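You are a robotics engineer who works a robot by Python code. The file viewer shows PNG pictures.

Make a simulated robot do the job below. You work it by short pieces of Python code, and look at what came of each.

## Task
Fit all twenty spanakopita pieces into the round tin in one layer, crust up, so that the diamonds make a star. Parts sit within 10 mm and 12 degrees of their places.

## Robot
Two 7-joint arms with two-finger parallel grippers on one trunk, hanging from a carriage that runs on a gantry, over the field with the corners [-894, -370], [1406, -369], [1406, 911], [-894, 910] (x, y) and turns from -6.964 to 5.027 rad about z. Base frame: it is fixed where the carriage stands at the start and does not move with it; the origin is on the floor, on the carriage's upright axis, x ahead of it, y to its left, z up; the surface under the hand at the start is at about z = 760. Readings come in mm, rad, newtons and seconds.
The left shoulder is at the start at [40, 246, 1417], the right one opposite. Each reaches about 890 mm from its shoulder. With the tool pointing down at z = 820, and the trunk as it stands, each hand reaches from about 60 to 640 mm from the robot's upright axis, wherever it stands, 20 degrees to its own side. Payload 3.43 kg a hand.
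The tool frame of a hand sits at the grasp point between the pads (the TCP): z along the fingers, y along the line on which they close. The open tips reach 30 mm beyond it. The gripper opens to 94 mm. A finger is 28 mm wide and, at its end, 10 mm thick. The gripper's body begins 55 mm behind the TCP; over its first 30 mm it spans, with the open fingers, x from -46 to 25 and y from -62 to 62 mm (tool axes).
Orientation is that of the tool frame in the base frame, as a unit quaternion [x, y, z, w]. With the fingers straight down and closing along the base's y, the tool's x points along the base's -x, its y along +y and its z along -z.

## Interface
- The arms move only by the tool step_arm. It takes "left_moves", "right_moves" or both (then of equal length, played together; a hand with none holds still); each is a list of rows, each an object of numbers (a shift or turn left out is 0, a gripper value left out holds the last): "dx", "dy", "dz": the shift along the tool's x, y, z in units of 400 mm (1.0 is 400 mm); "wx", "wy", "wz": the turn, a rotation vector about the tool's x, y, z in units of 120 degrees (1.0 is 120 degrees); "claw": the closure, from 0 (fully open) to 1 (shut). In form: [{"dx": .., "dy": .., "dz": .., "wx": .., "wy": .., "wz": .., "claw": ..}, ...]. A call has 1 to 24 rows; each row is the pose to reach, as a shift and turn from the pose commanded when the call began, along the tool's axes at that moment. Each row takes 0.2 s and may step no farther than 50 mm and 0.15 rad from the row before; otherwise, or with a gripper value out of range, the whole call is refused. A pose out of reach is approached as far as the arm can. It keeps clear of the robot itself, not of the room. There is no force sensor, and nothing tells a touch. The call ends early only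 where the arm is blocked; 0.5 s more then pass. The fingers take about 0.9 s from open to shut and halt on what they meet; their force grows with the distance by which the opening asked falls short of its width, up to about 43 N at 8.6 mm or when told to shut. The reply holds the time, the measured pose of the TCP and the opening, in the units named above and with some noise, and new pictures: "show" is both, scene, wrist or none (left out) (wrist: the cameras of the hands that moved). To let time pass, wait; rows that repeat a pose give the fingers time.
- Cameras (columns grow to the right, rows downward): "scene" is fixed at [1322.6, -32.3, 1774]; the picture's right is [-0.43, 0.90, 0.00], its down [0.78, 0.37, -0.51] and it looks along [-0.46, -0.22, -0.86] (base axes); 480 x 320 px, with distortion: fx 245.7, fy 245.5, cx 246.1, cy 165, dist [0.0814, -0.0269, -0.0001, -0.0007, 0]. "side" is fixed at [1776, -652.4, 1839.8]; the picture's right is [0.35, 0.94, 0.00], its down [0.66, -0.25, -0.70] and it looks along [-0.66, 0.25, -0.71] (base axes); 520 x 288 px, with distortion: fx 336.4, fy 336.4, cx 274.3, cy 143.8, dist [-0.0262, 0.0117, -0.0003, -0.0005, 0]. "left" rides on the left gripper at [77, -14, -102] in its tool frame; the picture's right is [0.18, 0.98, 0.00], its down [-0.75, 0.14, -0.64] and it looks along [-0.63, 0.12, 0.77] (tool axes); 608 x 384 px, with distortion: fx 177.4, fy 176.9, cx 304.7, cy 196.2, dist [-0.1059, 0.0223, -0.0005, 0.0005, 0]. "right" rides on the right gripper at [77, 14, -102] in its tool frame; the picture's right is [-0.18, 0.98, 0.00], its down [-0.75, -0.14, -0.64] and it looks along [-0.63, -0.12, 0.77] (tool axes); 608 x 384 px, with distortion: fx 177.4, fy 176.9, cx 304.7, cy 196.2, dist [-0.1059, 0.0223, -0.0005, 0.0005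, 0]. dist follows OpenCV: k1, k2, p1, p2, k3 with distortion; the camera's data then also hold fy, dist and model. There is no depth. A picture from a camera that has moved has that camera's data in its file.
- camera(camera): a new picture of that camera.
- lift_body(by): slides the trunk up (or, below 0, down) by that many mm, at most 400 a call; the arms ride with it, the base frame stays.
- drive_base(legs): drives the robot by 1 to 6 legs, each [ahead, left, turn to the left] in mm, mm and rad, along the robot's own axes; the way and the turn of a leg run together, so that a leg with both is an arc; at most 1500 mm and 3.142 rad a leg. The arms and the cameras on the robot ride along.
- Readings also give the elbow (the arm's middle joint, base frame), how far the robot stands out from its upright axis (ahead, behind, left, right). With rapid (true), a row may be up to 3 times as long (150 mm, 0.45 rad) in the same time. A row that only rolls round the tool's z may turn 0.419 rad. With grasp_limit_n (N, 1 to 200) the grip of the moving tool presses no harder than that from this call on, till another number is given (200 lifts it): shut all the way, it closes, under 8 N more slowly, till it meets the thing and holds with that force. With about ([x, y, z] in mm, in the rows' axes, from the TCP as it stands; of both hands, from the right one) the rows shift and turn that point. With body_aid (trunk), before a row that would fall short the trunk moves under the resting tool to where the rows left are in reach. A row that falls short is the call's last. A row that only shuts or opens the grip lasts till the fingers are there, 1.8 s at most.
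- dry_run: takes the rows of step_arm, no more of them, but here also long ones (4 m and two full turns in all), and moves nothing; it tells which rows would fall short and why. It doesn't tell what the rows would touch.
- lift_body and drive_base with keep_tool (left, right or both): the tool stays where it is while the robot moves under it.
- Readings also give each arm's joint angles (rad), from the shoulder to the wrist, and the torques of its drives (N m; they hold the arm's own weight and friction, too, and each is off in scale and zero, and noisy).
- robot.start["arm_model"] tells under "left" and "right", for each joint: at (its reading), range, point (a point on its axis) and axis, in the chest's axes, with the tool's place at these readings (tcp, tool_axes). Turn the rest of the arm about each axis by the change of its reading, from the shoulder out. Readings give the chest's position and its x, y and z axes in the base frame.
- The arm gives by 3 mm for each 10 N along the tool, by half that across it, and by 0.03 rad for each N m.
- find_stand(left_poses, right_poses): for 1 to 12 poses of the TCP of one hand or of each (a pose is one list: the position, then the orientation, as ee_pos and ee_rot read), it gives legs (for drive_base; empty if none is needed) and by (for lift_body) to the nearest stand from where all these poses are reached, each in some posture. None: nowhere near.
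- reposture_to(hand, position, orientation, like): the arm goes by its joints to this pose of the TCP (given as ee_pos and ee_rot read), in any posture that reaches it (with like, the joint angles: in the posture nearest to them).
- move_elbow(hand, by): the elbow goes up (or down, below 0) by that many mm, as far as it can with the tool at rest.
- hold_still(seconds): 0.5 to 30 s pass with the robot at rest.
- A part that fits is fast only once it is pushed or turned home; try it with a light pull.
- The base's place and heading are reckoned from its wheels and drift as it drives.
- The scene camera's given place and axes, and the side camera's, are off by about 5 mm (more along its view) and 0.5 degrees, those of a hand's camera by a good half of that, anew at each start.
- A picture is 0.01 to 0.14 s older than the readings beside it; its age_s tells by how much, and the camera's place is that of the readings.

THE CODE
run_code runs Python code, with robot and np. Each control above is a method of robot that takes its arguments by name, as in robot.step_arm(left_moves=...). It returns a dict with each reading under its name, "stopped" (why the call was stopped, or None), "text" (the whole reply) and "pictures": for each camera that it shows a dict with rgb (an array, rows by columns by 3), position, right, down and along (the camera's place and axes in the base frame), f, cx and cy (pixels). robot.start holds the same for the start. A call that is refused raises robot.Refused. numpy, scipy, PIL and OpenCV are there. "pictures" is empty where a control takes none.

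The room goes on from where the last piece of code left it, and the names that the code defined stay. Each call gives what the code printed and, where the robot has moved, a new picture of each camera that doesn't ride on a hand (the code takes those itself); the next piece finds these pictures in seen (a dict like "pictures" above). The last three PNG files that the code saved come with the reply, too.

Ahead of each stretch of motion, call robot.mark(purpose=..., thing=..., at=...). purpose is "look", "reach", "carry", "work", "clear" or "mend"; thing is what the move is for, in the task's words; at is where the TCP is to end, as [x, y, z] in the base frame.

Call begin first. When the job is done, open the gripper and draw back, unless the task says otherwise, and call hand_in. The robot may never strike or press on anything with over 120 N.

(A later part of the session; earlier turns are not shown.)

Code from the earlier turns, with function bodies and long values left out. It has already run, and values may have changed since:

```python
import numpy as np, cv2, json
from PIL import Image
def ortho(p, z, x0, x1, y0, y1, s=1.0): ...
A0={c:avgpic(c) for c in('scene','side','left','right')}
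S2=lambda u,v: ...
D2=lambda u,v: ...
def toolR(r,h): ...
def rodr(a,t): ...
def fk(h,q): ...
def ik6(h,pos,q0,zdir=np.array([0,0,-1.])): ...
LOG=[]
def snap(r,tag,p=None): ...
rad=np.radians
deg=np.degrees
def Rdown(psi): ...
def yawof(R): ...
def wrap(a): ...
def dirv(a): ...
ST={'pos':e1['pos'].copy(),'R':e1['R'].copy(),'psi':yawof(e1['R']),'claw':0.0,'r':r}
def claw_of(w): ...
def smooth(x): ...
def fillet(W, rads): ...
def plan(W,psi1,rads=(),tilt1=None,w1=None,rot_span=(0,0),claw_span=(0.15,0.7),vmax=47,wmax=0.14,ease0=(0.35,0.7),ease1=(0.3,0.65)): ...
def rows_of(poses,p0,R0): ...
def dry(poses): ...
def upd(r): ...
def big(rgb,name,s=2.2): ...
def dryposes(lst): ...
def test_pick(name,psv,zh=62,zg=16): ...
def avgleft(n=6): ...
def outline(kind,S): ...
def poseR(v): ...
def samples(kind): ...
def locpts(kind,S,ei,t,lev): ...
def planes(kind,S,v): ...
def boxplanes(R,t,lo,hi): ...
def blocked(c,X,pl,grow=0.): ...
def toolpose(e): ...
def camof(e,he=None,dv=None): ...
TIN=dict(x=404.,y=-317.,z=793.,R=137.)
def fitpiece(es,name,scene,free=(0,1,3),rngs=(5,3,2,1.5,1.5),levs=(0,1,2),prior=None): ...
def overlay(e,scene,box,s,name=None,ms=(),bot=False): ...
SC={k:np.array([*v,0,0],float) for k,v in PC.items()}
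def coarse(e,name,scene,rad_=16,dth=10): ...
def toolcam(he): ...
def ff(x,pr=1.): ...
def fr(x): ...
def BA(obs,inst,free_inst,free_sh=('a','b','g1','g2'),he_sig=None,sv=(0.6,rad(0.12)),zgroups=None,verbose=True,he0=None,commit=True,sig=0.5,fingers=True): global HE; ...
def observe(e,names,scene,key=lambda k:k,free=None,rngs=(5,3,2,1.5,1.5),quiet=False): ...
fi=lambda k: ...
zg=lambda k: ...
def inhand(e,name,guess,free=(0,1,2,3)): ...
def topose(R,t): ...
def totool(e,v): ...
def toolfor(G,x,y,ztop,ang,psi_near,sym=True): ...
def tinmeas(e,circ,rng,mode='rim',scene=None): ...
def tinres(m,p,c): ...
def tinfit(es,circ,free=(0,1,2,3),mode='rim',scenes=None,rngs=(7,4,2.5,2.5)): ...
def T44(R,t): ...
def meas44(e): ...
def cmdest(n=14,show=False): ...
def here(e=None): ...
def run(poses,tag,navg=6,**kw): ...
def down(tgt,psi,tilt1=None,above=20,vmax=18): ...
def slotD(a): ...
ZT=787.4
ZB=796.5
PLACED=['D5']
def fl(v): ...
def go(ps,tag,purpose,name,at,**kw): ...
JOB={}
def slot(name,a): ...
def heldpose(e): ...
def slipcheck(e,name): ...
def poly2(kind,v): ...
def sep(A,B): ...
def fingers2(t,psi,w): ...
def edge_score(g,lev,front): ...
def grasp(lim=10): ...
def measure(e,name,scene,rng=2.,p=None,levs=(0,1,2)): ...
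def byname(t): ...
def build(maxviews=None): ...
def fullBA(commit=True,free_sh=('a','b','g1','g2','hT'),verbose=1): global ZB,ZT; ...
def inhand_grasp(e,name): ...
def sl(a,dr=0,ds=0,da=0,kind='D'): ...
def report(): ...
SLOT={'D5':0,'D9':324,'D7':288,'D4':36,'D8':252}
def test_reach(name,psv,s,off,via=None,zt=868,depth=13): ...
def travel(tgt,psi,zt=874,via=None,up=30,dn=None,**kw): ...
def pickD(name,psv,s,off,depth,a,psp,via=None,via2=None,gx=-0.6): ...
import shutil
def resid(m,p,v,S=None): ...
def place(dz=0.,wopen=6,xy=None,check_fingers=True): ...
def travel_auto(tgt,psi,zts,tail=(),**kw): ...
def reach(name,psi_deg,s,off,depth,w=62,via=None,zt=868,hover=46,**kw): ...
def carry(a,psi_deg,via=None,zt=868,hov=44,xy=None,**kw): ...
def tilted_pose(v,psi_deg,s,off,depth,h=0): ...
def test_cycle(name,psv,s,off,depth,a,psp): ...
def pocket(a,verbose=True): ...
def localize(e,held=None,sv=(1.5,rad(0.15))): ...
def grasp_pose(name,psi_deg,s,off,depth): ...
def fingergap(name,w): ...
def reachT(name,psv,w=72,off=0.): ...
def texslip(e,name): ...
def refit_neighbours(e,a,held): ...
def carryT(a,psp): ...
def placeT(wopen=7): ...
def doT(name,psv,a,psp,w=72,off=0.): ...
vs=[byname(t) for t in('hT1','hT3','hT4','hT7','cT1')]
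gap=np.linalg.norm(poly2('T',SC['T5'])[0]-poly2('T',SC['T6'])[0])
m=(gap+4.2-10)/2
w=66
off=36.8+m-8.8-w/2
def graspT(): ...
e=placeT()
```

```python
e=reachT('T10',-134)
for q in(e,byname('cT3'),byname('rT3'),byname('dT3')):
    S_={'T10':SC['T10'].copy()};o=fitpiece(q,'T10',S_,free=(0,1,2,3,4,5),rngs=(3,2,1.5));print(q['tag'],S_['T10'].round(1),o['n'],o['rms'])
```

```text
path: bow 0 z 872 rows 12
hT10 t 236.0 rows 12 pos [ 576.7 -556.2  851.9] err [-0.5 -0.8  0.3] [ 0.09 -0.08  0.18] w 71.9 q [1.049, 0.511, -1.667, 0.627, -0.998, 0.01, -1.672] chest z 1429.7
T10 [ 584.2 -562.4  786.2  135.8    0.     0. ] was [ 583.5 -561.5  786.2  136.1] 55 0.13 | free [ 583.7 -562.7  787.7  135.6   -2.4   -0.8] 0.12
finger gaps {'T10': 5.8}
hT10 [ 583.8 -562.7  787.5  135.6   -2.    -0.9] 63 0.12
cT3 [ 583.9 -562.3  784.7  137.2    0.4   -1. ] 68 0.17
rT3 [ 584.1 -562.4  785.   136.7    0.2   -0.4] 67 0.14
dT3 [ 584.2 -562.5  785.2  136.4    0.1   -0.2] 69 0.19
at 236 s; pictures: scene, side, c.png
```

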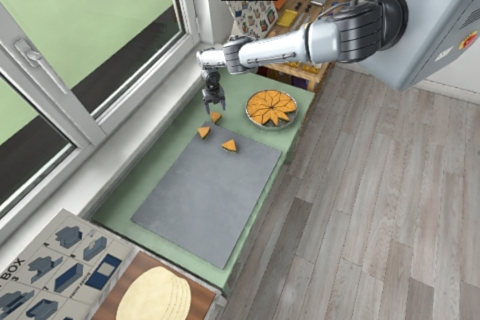

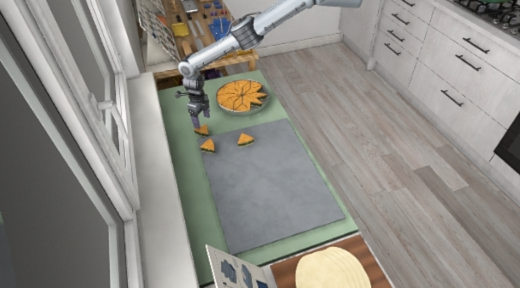

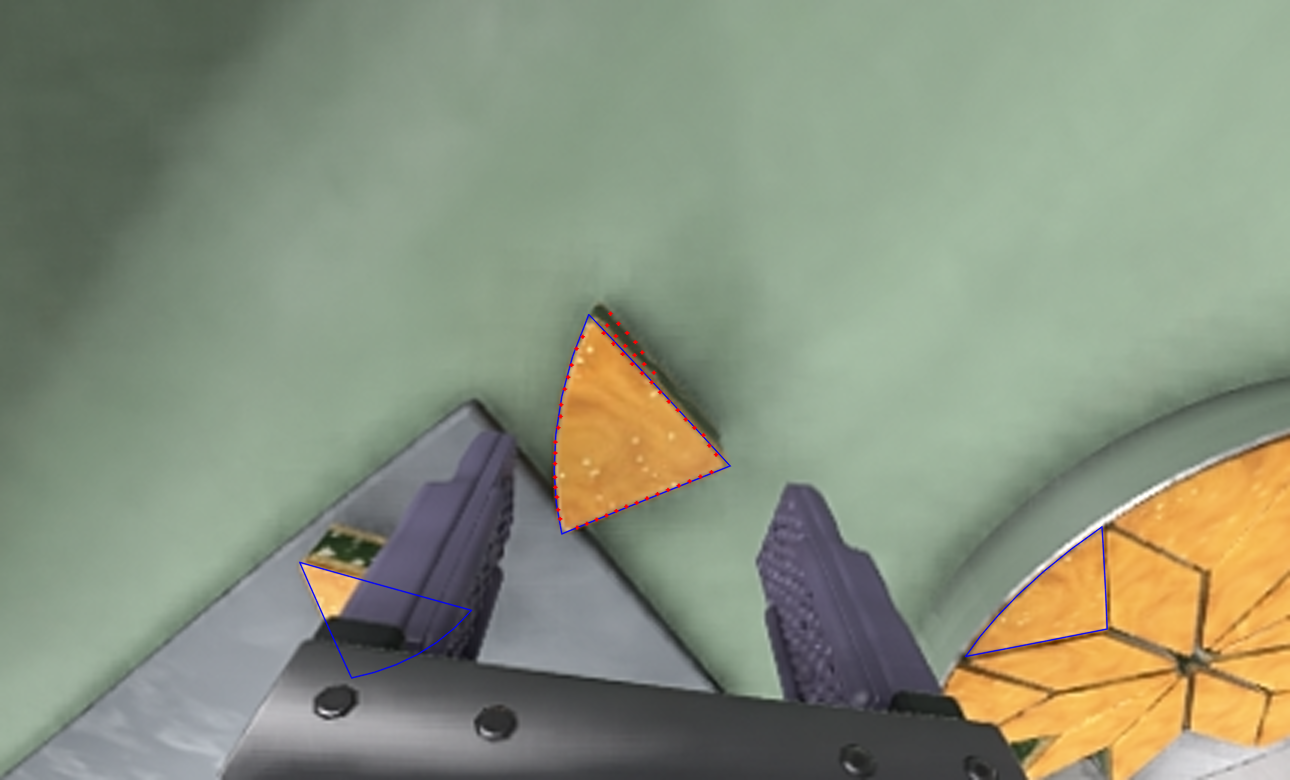

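```python
JOB['depth']=4.8
e=graspT();e=carryT(18,-72);assert JOB['ok'],'carry check'
shutil.copy('a.png','c.png');e=placeT()
```

```text
gT10 t 238.8 rows 6 pos [ 577.7 -556.9  810.9] err [-0.2 -0.6 -0.4] [ 0.15 -0.17  0.01] w 56.7 q [1.0, 0.269, -2.058, 0.229, -0.827, 0.4, -1.557] chest z 1429.3
in hand [-1.04 -8.9  24.81] expected [-0.48 -8.5  24.76] yaw 90.18 top z 786.1 62 0.11
path: bow 0 z 877 rows 12
cT10 t 241.6 rows 12 pos [ 502.7 -282.4  852.1] err [ 0.2 -0.2 -0.8] [-0.24  0.02 -0.27] w 56.7 q [0.663, 0.663, -1.358, 1.632, -1.157, -0.7, 0.009] chest z 1429.9
edge shifts px {7: -0.12, 2: 0.16, 5: -0.02, 6: -0.33}
dv [0.03 0.07 0.83] [ 0.1  -0.05  0.05] rms 0.22 n 726 rim 63
crust match 0.92 shift px 0.0 0.0
   D5 [-0.1  0.1  0.1] 51 0.09
18 shift [0.1 0.6 0.3] {'D5': 2.7, 'D4': 2.7, 'T1': 4.1, 'wall': 2.7}
hangs off by [ 0.2 -0.3] turn -0.2
corr [ 0.1 -0.   0.1]
dT10 t 242.6 rows 4 pos [ 501.7 -282.1  826.5] err [-0.7  0.  -0.1] [-0.2   0.02  0.14] w 56.7 q [0.639, 0.639, -1.379, 1.552, -1.068, -0.695, -0.07] chest z 1429.9
crust match 0.88 shift px 0.0 -0.25
dv [ 0.68 -0.27  0.31] [ 0.13 -0.05 -0.05] rms 0.21 n 655 rim 46
in pocket off by [-0.1 -0.3] turn 0.1 top z 802.0 tcp z 826.8
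rT10 t 243.4 rows 1 pos [ 501.7 -281.9  826.6] err [-0.7  0.3 -0.1] [-0.19  0.03  0.13] w 63.5 q [0.639, 0.639, -1.379, 1.553, -1.068, -0.695, -0.07] chest z 1429.9
dv [ 0.86 -0.12 -0.69] [ 0.2  -0.11 -0.04] rms 0.21 n 660 rim 47
T10 settled off by [-0.5 -0.1  0.   0.5] 44 0.2 free z,tilt [786.4   1.9   3.3]
at 243 s; pictures: scene, side, b.png, c.png, a.png
```

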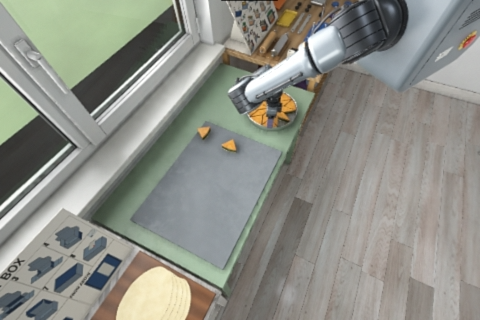

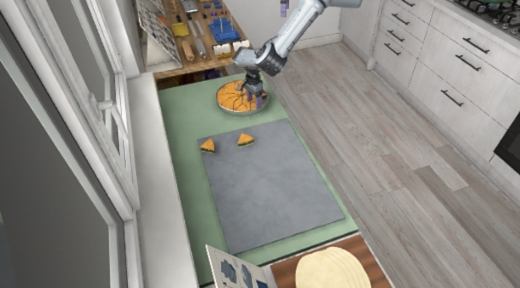

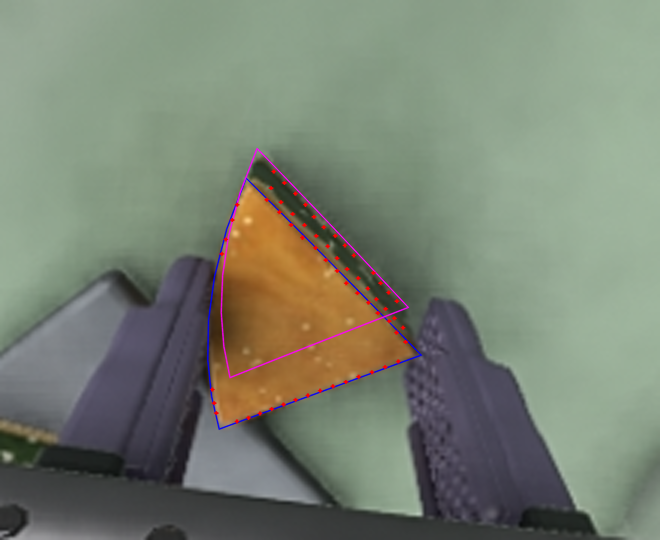

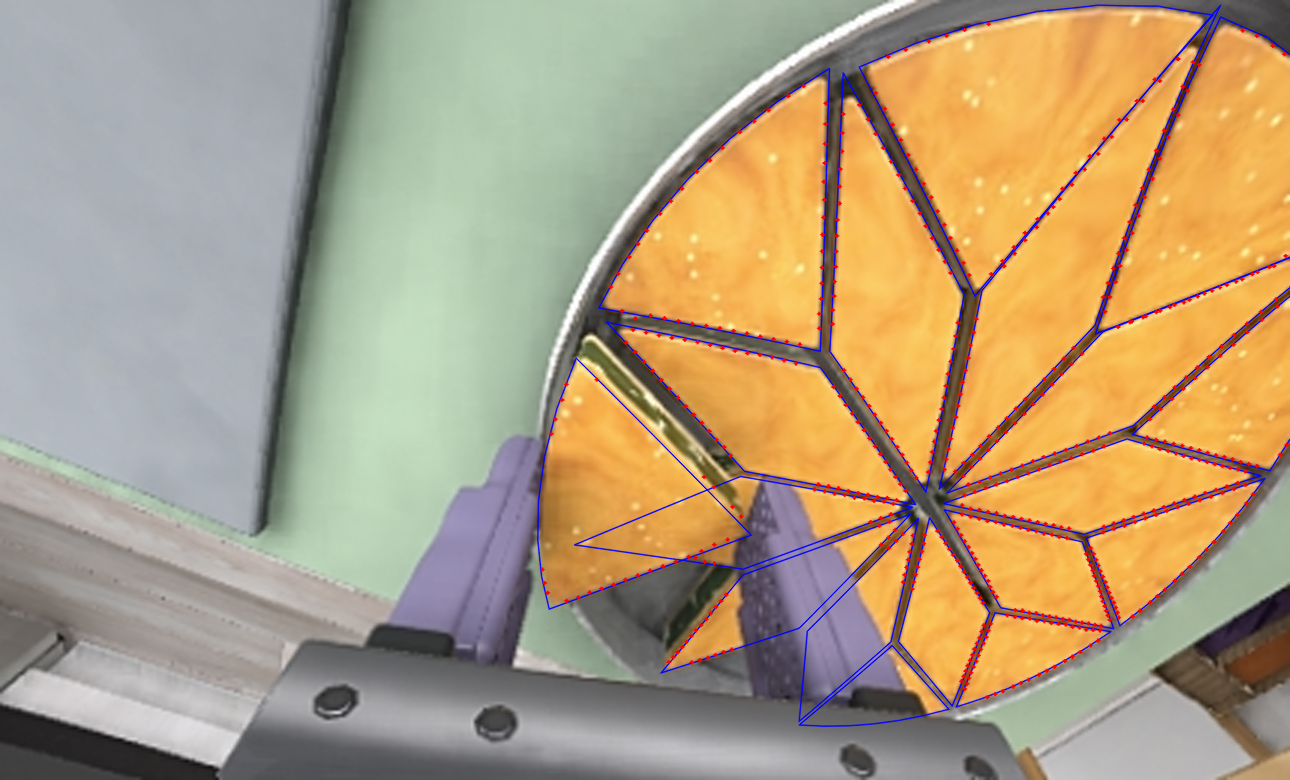

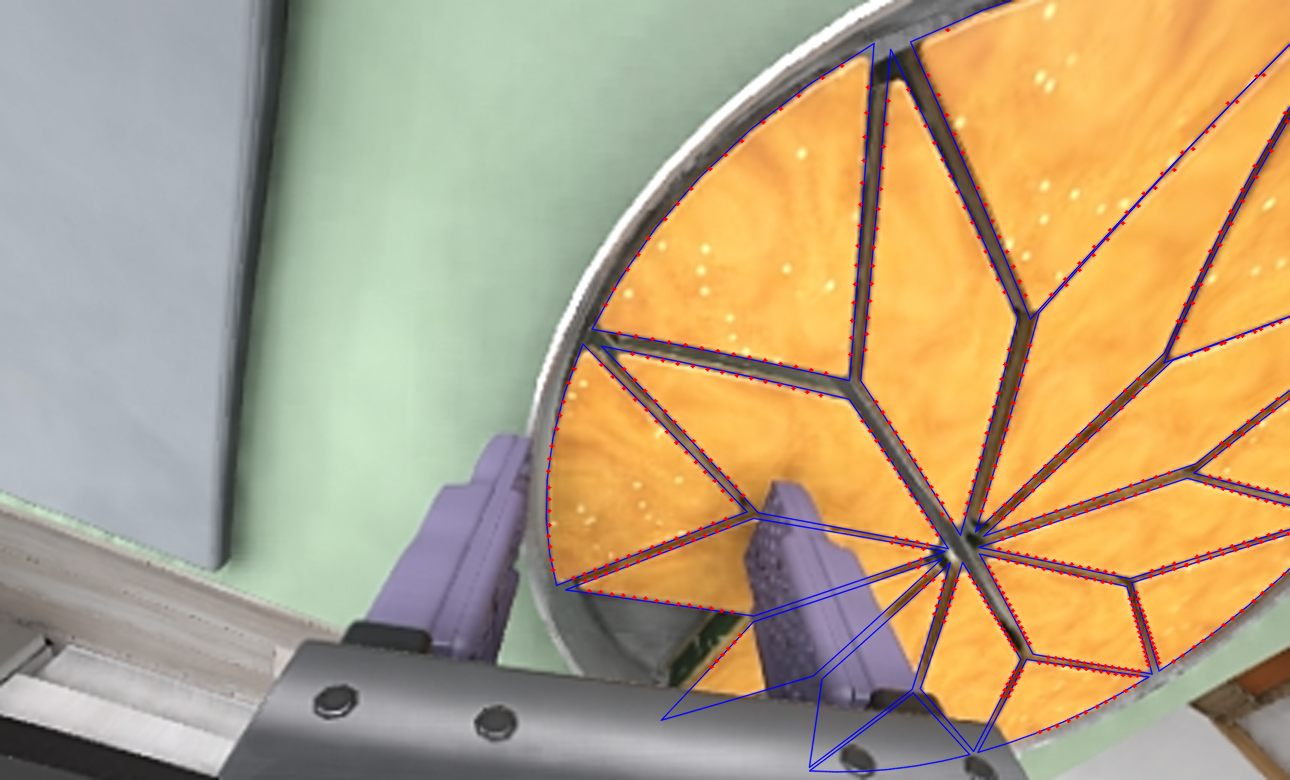

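```python
def doT(name,psv,a,psp,w=72,off=0.):
    import os
    e=reachT(name,psv,w,off);assert JOB['ok'],'hover check'
    e=graspT();e=carryT(a,psp);assert JOB['ok'],'carry check'
    os.remove('c.png');shutil.copy('a.png','c.png');os.remove('b.png')
    return placeT()
e=doT('T6',-87,54,-36)
```

```text
path: bow 0 z 872 rows 8
hT6 t 245.4 rows 8 pos [ 715.9 -399.6  863.4] err [ 0.1 -0.1 -0.2] [0.19 0.   0.06] w 71.9 q [0.621, 1.15, -1.328, 1.595, -0.916, -0.349, -0.716] chest z 1429.9
T6 [ 725.2 -399.6  798.1  183.2    0.     0. ] was [ 724.6 -399.1  798.1  183. ] 54 0.14 | free [ 724.8 -402.6  804.   182.9   -3.9   -3.4] 0.07
finger gaps {'T6': 5.8}
gT6 t 248.0 rows 6 pos [ 716.3 -400.1  823.5] err [-0.1 -0.  -0.1] [ 0.21 -0.    0.07] w 56.7 q [0.611, 1.075, -1.388, 1.468, -0.827, -0.328, -0.771] chest z 1430.0
in hand [-0.36 -8.95 25.57] expected [ 0.11 -8.93 25.42] yaw 89.98 top z 798.0 56 0.19
path: bow 0 z 877 rows 10
cT6 t 250.5 rows 10 pos [ 465.6 -228.7  853. ] err [ 0.7  1.8 -0.6] [ 0.08 -0.04 -0.04] w 56.7 q [0.593, 0.532, -1.311, 1.634, -1.251, -0.817, 0.752] chest z 1430.8
edge shifts px {7: 0.1, 2: 0.2, 5: -0.84, 6: -0.13}
dv [-0.24  0.24 -0.04] [ 0.22 -0.22  0.12] rms 0.24 n 737 rim 64
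crust match 0.94 shift px 0.0 0.0
   D4 [ 0.2 -0.2 -0.3] 52 0.09
54 shift [-0.1  0.   0.6] {'D4': 2.8, 'D6': 2.7, 'T10': 3.6, 'wall': 2.7}
hangs off by [0.5 2.4] turn -0.0
corr [ 0.2  1.  -0.2]
dT6 t 251.5 rows 4 pos [ 465.2 -231.4  828.2] err [0.4 0.4 1.2] [ 0.14 -0.06 -0.06] w 56.7 q [0.576, 0.518, -1.335, 1.555, -1.141, -0.808, 0.646] chest z 1430.8
crust match 0.91 shift px 0.0 0.0
dv [-0.37  0.28 -0.55] [0.14 0.01 0.09] rms 0.25 n 658 rim 45
in pocket off by [-0.1 -0.3] turn -0.1 top z 802.1 tcp z 827.6
rT6 t 252.2 rows 1 pos [ 465.1 -231.3  828. ] err [0.2 0.4 1. ] [ 0.2  -0.01 -0.06] w 63.5 q [0.576, 0.518, -1.335, 1.553, -1.14, -0.808, 0.646] chest z 1430.8
dv [-0.36  0.51 -1.19] [0.14 0.02 0.11] rms 0.23 n 664 rim 47
T6 settled off by [-0.9 -0.4  0.   0. ] 44 0.18 free z,tilt [786.9  -0.9   3.4]
at 252 s; pictures: scene, side, c.png, a.png
```

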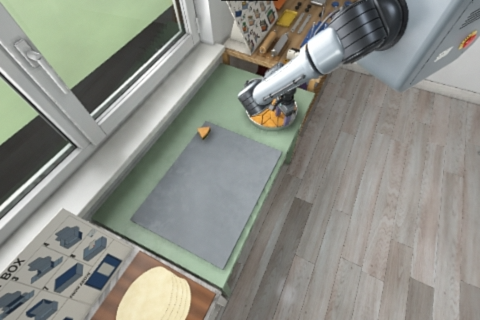

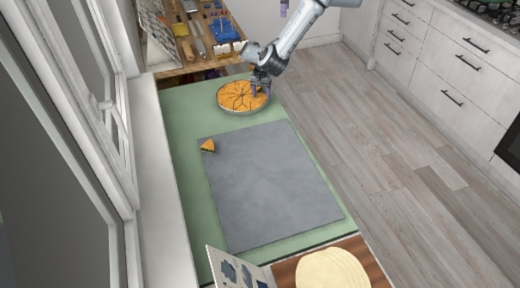

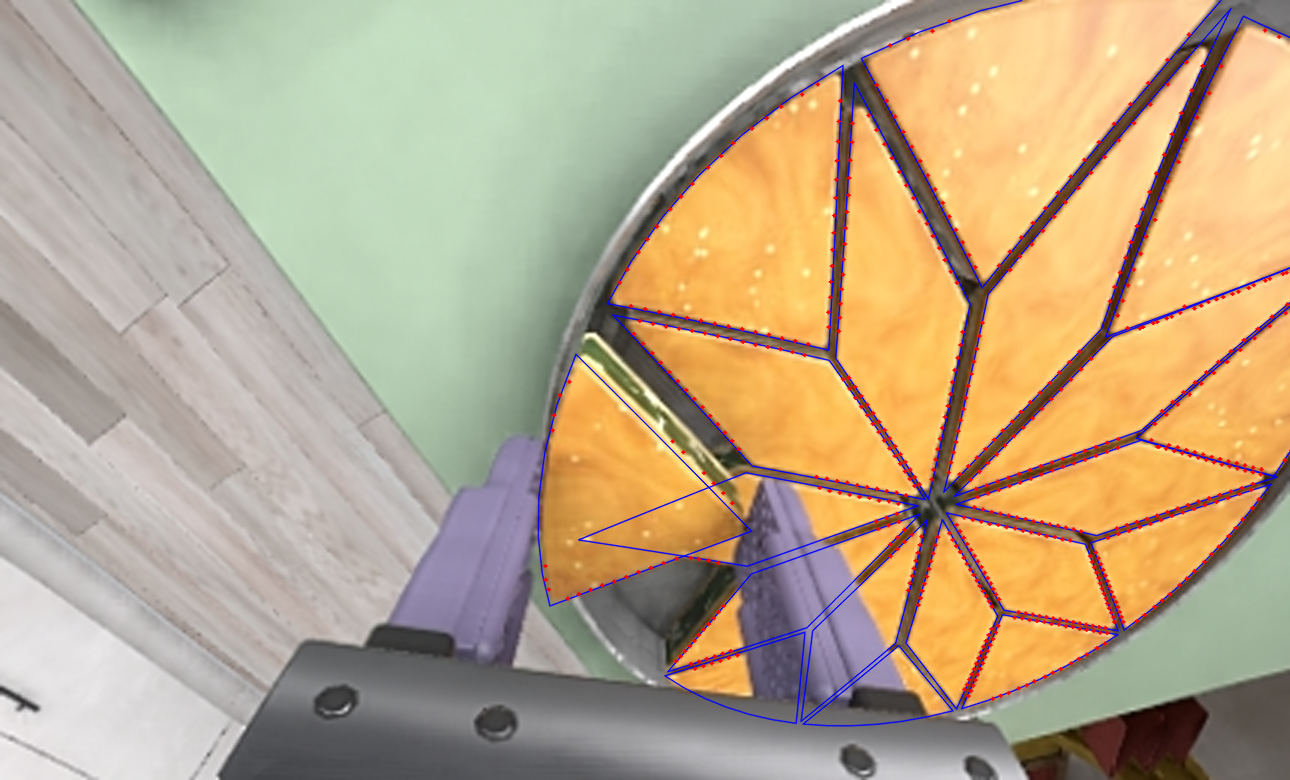

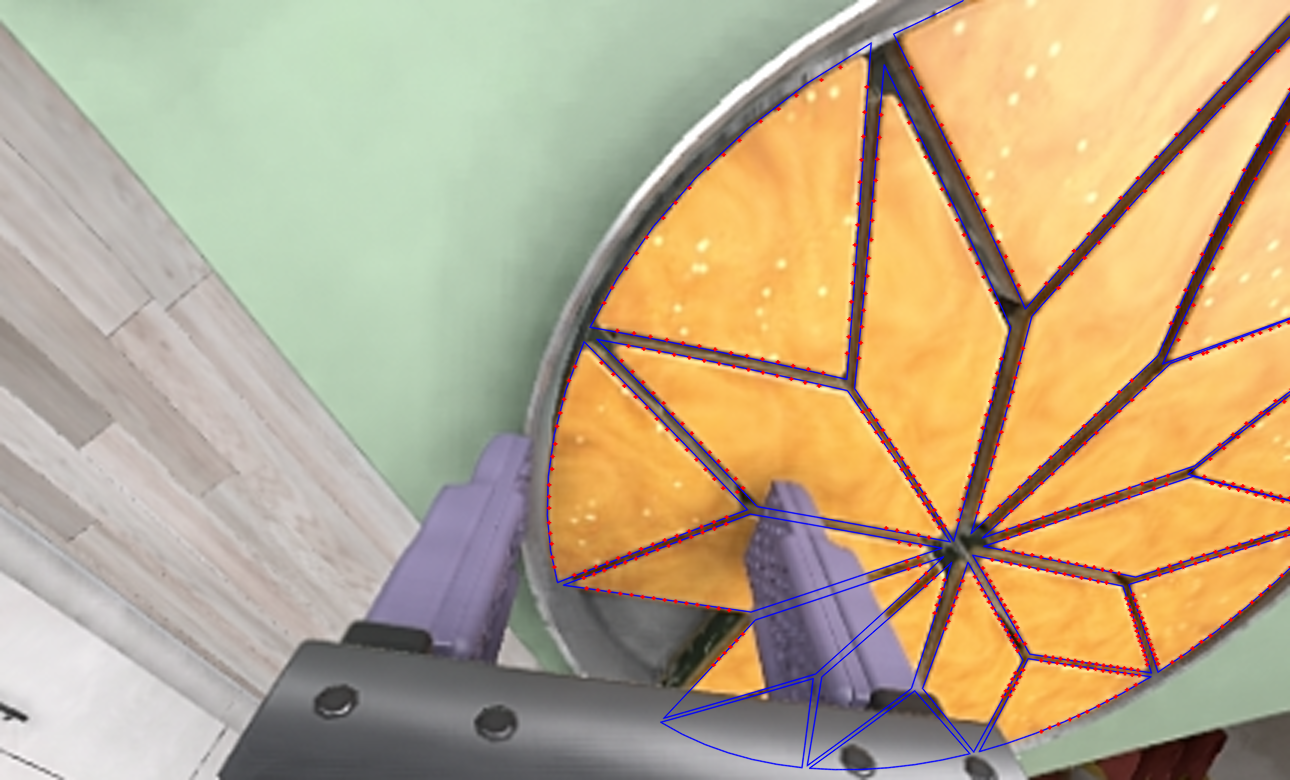

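```python
e=doT('T9',0,90,0)
```

```text
path: bow 0 z 872 rows 12
hT9 t 255.0 rows 12 pos [ 706.1 -564.7  863.6] err [0.2 0.3 0. ] [ 0.03 -0.01  0.13] w 71.4 q [0.813, 0.777, -1.11, 0.733, -1.103, -0.25, 0.291] chest z 1429.5
T9 [ 707.2 -556.2  798.1  -90.3    0.     0. ] was [ 705.9 -556.2  798.1  -90.4] 47 0.13 | free [ 706.1 -556.   795.6  -90.2   -2.2    2. ] 0.12
finger gaps {'T9': 5.8}
gT9 t 258.1 rows 6 pos [ 707.6 -564.5  823.7] err [0.4 0.6 0.1] [-0.17  0.03  0.03] w 56.7 q [0.827, 0.639, -1.157, 0.456, -1.012, -0.175, 0.161] chest z 1429.5
in hand [-1.25 -8.68 25.69] expected [-0.37 -8.34 25.58] yaw 90.03 top z 798.0 58 0.19
path: bow 0 z 877 rows 13
cT9 t 261.2 rows 13 pos [ 404.9 -211.3  853.2] err [-0.1 -0.3 -0.6] [-0.12 -0.02  0.17] w 56.7 q [0.745, 0.361, -1.489, 1.511, -1.236, -0.742, 1.525] chest z 1430.0
edge shifts px {7: -0.1, 2: -1.03, 5: -0.13, 6: -0.47}
dv [-0.43  1.07 -0.08] [ 0.12 -0.03  0.15] rms 0.28 n 737 rim 59
crust match 0.95 shift px 0.0 0.0
   D6 [-0.1 -0.1 -0. ] 52 0.1
90 shift [-0.8 -0.4  0.7] {'D6': 3.3, 'D3': 3.2, 'T5': 3.7, 'T6': 4.0, 'wall': 3.1}
hangs off by [-0.6  0.8] turn 0.3
corr [-0.4  0.6 -0.1]
dT9 t 262.4 rows 4 pos [ 405.1 -212.   827.2] err [-0.4 -0.4  0.3] [-0.11 -0.01  0.17] w 56.7 q [0.721, 0.346, -1.513, 1.431, -1.136, -0.735, 1.431] chest z 1430.0
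crust match 0.92 shift px 0.0 0.0
dv [-0.49  0.68 -0.44] [0.15 0.06 0.18] rms 0.27 n 673 rim 45
in pocket off by [-0.5 -0.4] turn 0.3 top z 801.1 tcp z 826.8
rT9 t 262.9 rows 1 pos [ 405.1 -211.9  827.1] err [-0.3 -0.3  0.2] [-0.1   0.    0.17] w 63.7 q [0.721, 0.346, -1.513, 1.431, -1.136, -0.737, 1.431] chest z 1430.0
dv [-0.39  0.72 -0.61] [0.14 0.07 0.13] rms 0.28 n 684 rim 46
T9 settled off by [-0.2 -0.4  0.   0.6] 44 0.34 free z,tilt [787.6  -1.7   1.3]
at 263 s; pictures: scene, side, c.png, a.png
```

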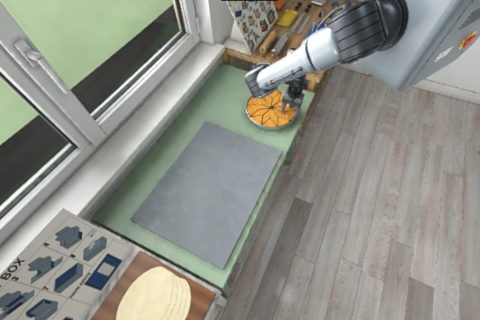

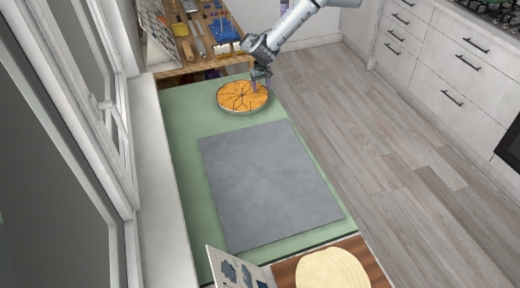

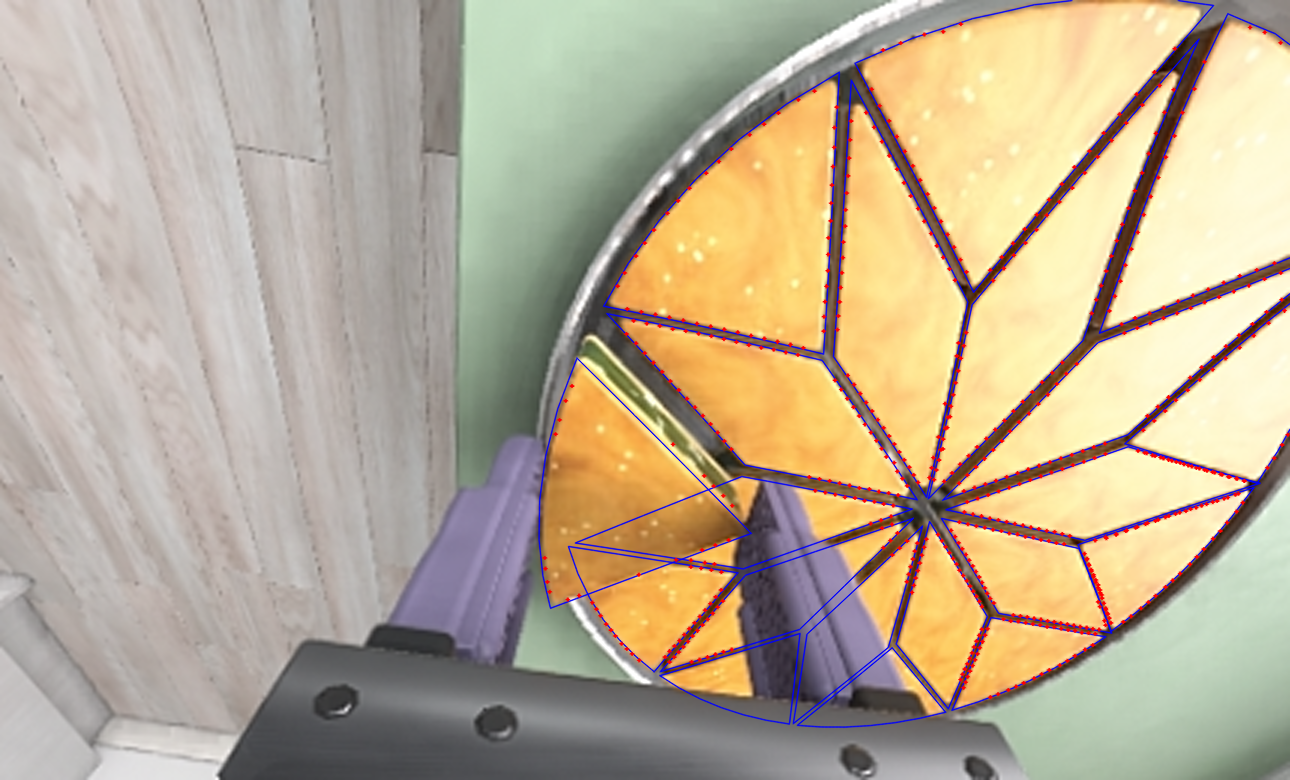

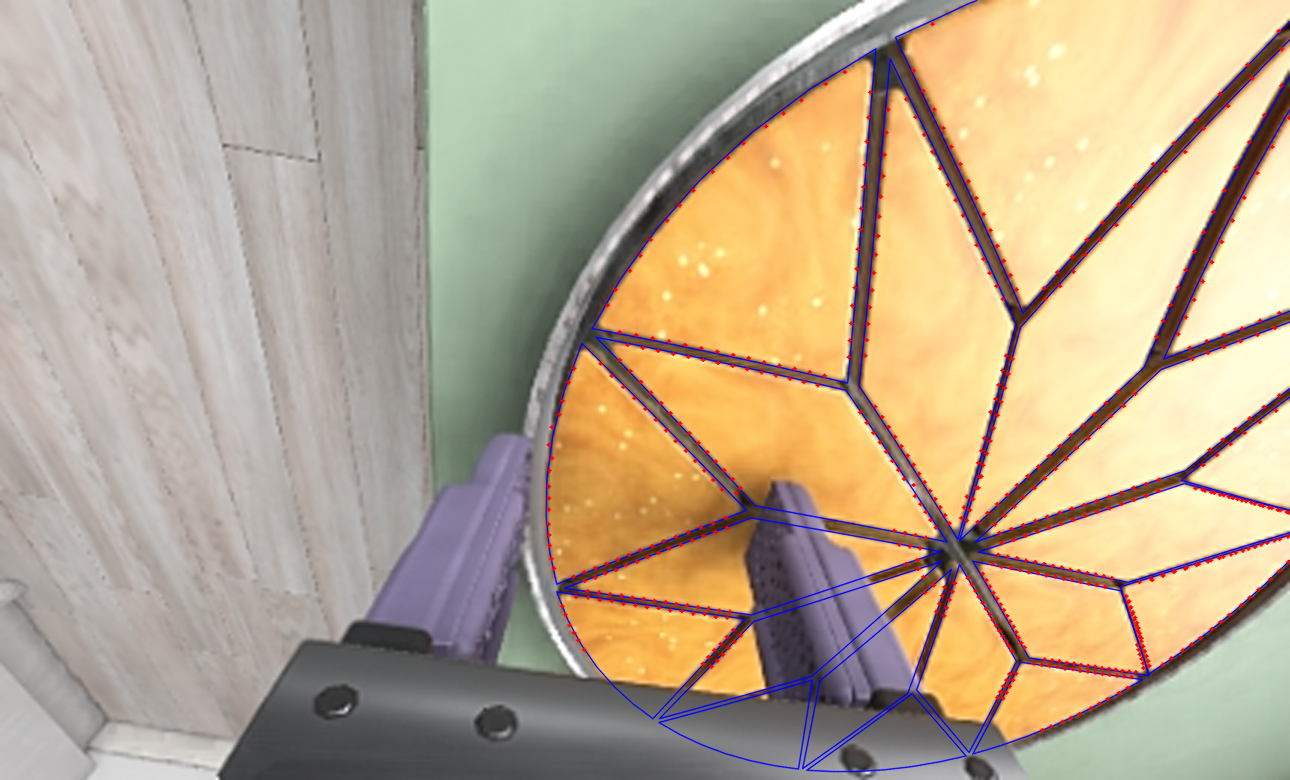

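```python
p0=ST['pos'];tgt=np.array([430,-140,985.])
ps=plan([p0+[0,0,70],tgt],ST['psi'],rads=[(45,50)],w1=94,claw_span=(0.2,0.8),vmax=40,ease0=(0.25,0.6))
t=dry(ps)['text'];print(t);assert t.startswith('every')
robot.mark(purpose='clear',thing='round tin with the spanakopita star',at=fl(tgt));e=run(ps,'end',navg=10)
localize(e)
B=(250,560,-468,-158);Image.fromarray(ortho(camof(e),ZT,*B,3.2)).save('a.png')
vs=[q for q in LOG if q['tag'][0] in 'cr' and q['tag'][1]=='T']+[e];sc={k:SC[k].copy() for k in PLACED}
order={k:i for i,k in enumerate(PLACED)}
def seen_in(q,k):
    if q['tag']=='end': return True
    i=order[q['tag'][1:]];return order[k]<i or (order[k]==i and q['tag'][0]=='r')
for k in PLACED:
    use=[q for q in vs if seen_in(q,k) and q['tag'][0]!='c'][-6:];S_={j:w.copy() for j,w in sc.items()}
    o=fitpiece(use,k,S_,free=(0,1,2,3,4,5),rngs=(2,1.5),levs=(0,),prior=np.array([.05]*6));v=S_[k];x,y,ang=slot(k,SLOT[k])
    print(k,SLOT[k],'off mm %.1f'%np.hypot(v[0]-x,v[1]-y),'turn %.1f'%deg(wrap(rad(v[3]-ang))),'top z %.1f'%v[2],'tilt %.1f'%np.hypot(v[4],v[5]),o['n'],o['rms'])
print(len(PLACED),tinfit([e],[TIN[a] for a in 'xyzR'],free=(0,1),scenes=[sc])[0].round(1))
sn=robot.camera(camera='scene')['pictures']['scene'];sd=robot.camera(camera='side')['pictures']['side']
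Image.fromarray(np.hstack([cv2.resize(sn['rgb'][70:150,230:315],None,fx=8,fy=8,interpolation=cv2.INTER_CUBIC),cv2.resize(sd['rgb'][60:140,200:285],None,fx=8,fy=8,interpolation=cv2.INTER_CUBIC)])).save('b.png')
df=[np.abs(a['rgb'].astype(int)-b['rgb']).max(2).astype(np.uint8) for a,b in((sn,A0['scene']),(sd,A0['side']))]
Image.fromarray(np.vstack([cv2.resize(np.clip(d.astype(int)*3,0,255).astype(np.uint8),(1000,int(1000*d.shape[0]/d.shape[1]))) for d in df])).save('c.png')
```

```text
every row is in reach
end t 264.8 rows 7 pos [ 429.5 -140.5  984.3] err [-0.5 -0.5 -0.7] [-0.1   0.09  0.22] w 93.8 q [1.201, 0.295, -1.848, 2.058, -1.396, -0.496, 2.307] chest z 1429.5
dv [-0.62  0.02  0.4 ] [0.09 0.09 0.21] rms 0.26 n 893 rim 88
D5 0 off mm 2.2 turn 0.2 top z 789.0 tilt 0.3 326 0.14
D9 324 off mm 0.8 turn 0.5 top z 789.2 tilt 0.1 325 0.37
D7 288 off mm 2.4 turn 0.4 top z 789.4 tilt 0.5 305 0.41
D4 36 off mm 1.3 turn 0.5 top z 789.2 tilt 0.4 269 0.32
D8 252 off mm 3.4 turn 0.9 top z 789.5 tilt 0.6 291 0.34
D10 216 off mm 1.4 turn -0.4 top z 788.9 tilt 0.5 256 0.17
D6 72 off mm 0.4 turn 0.4 top z 789.3 tilt 1.1 175 0.15
D3 108 off mm 1.3 turn 0.8 top z 789.3 tilt 0.8 152 0.08
D2 180 off mm 2.7 turn -1.0 top z 789.0 tilt 1.5 206 0.16
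D1 144 off mm 1.4 turn 0.1 top z 789.2 tilt 0.8 163 0.12
T1 342 off mm 0.4 turn 1.2 top z 789.1 tilt 0.4 209 0.11
T3 306 off mm 3.3 turn -0.4 top z 789.5 tilt 0.2 188 0.35
T4 270 off mm 1.2 turn 0.9 top z 789.3 tilt 0.7 179 0.25
T2 234 off mm 0.8 turn 0.6 top z 788.9 tilt 0.5 167 0.09
T7 198 off mm 1.5 turn -0.2 top z 788.9 tilt 1.0 133 0.16
T8 162 off mm 1.1 turn -0.1 top z 788.9 tilt 0.9 128 0.35
T5 126 off mm 0.9 turn 0.9 top z 789.1 tilt 0.4 112 0.14
T10 18 off mm 0.6 turn 0.7 top z 789.1 tilt 0.1 154 0.26
T6 54 off mm 0.9 turn 0.6 top z 789.0 tilt 0.3 132 0.15
T9 90 off mm 0.8 turn 1.5 top z 790.6 tilt 1.9 88 0.28
20 [ 404.9 -312.2  792.5  138. ]
at 265 s; pictures: scene, side, a.png, b.png, c.png
```

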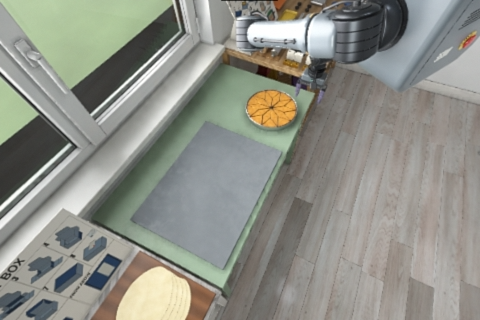

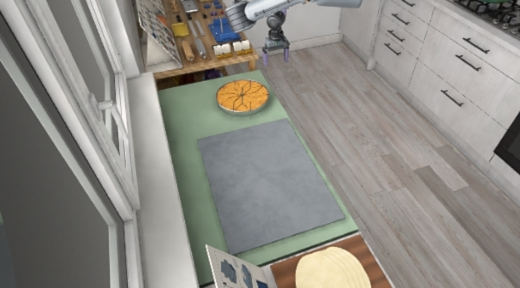

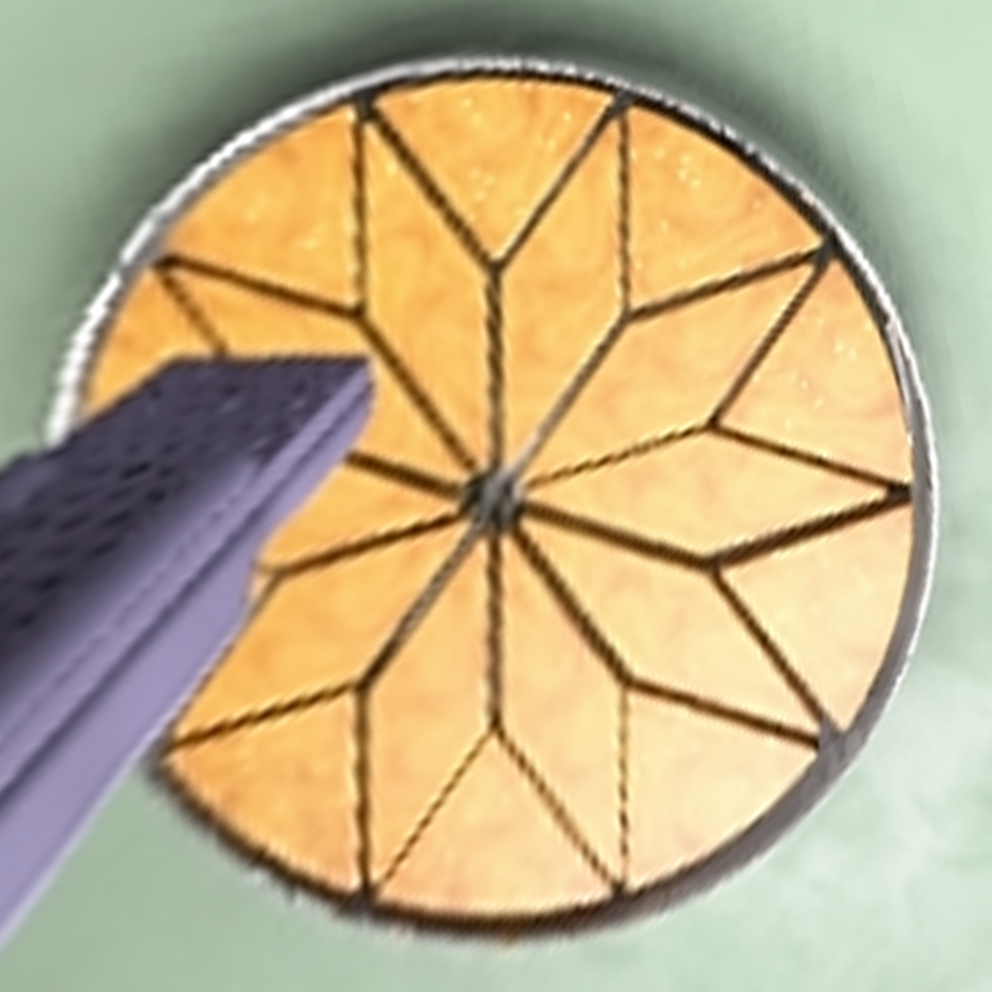

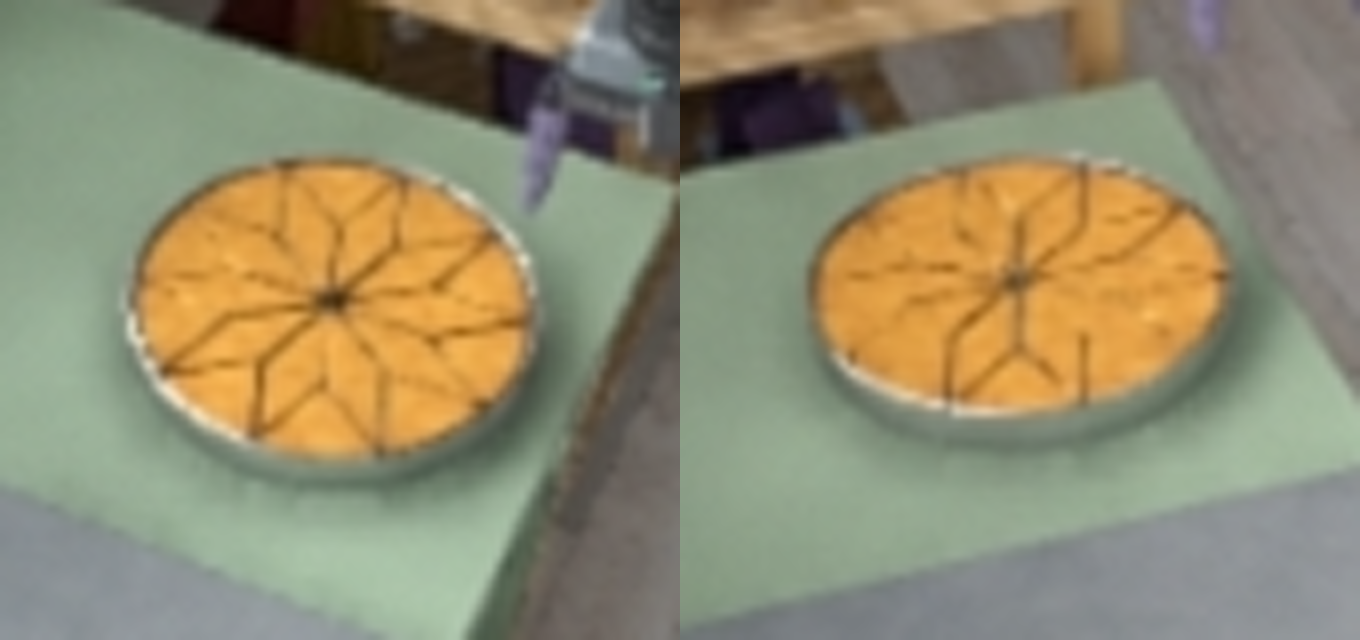

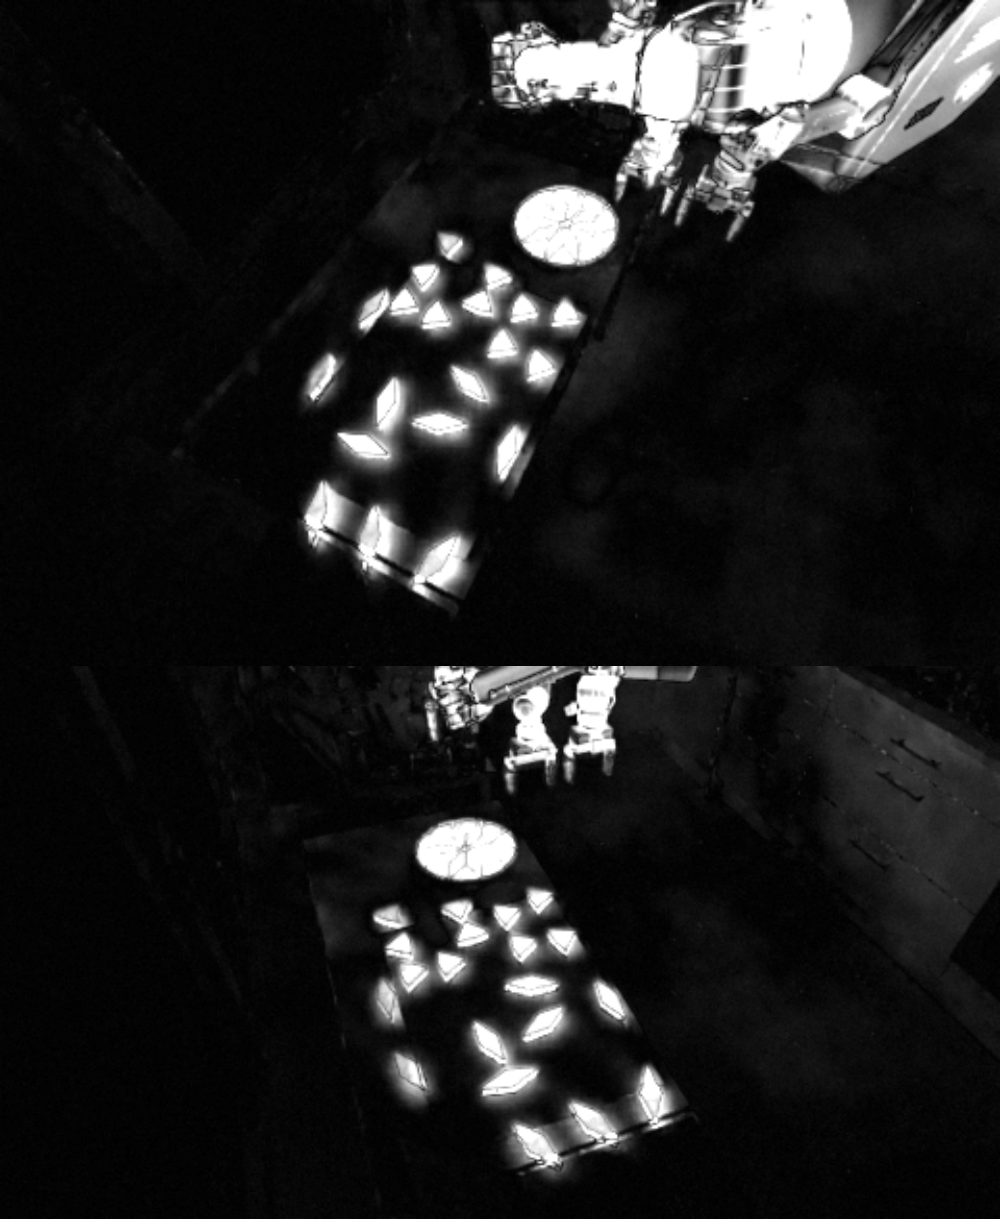

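Request:
hand_in()

```text
Handed in.
```

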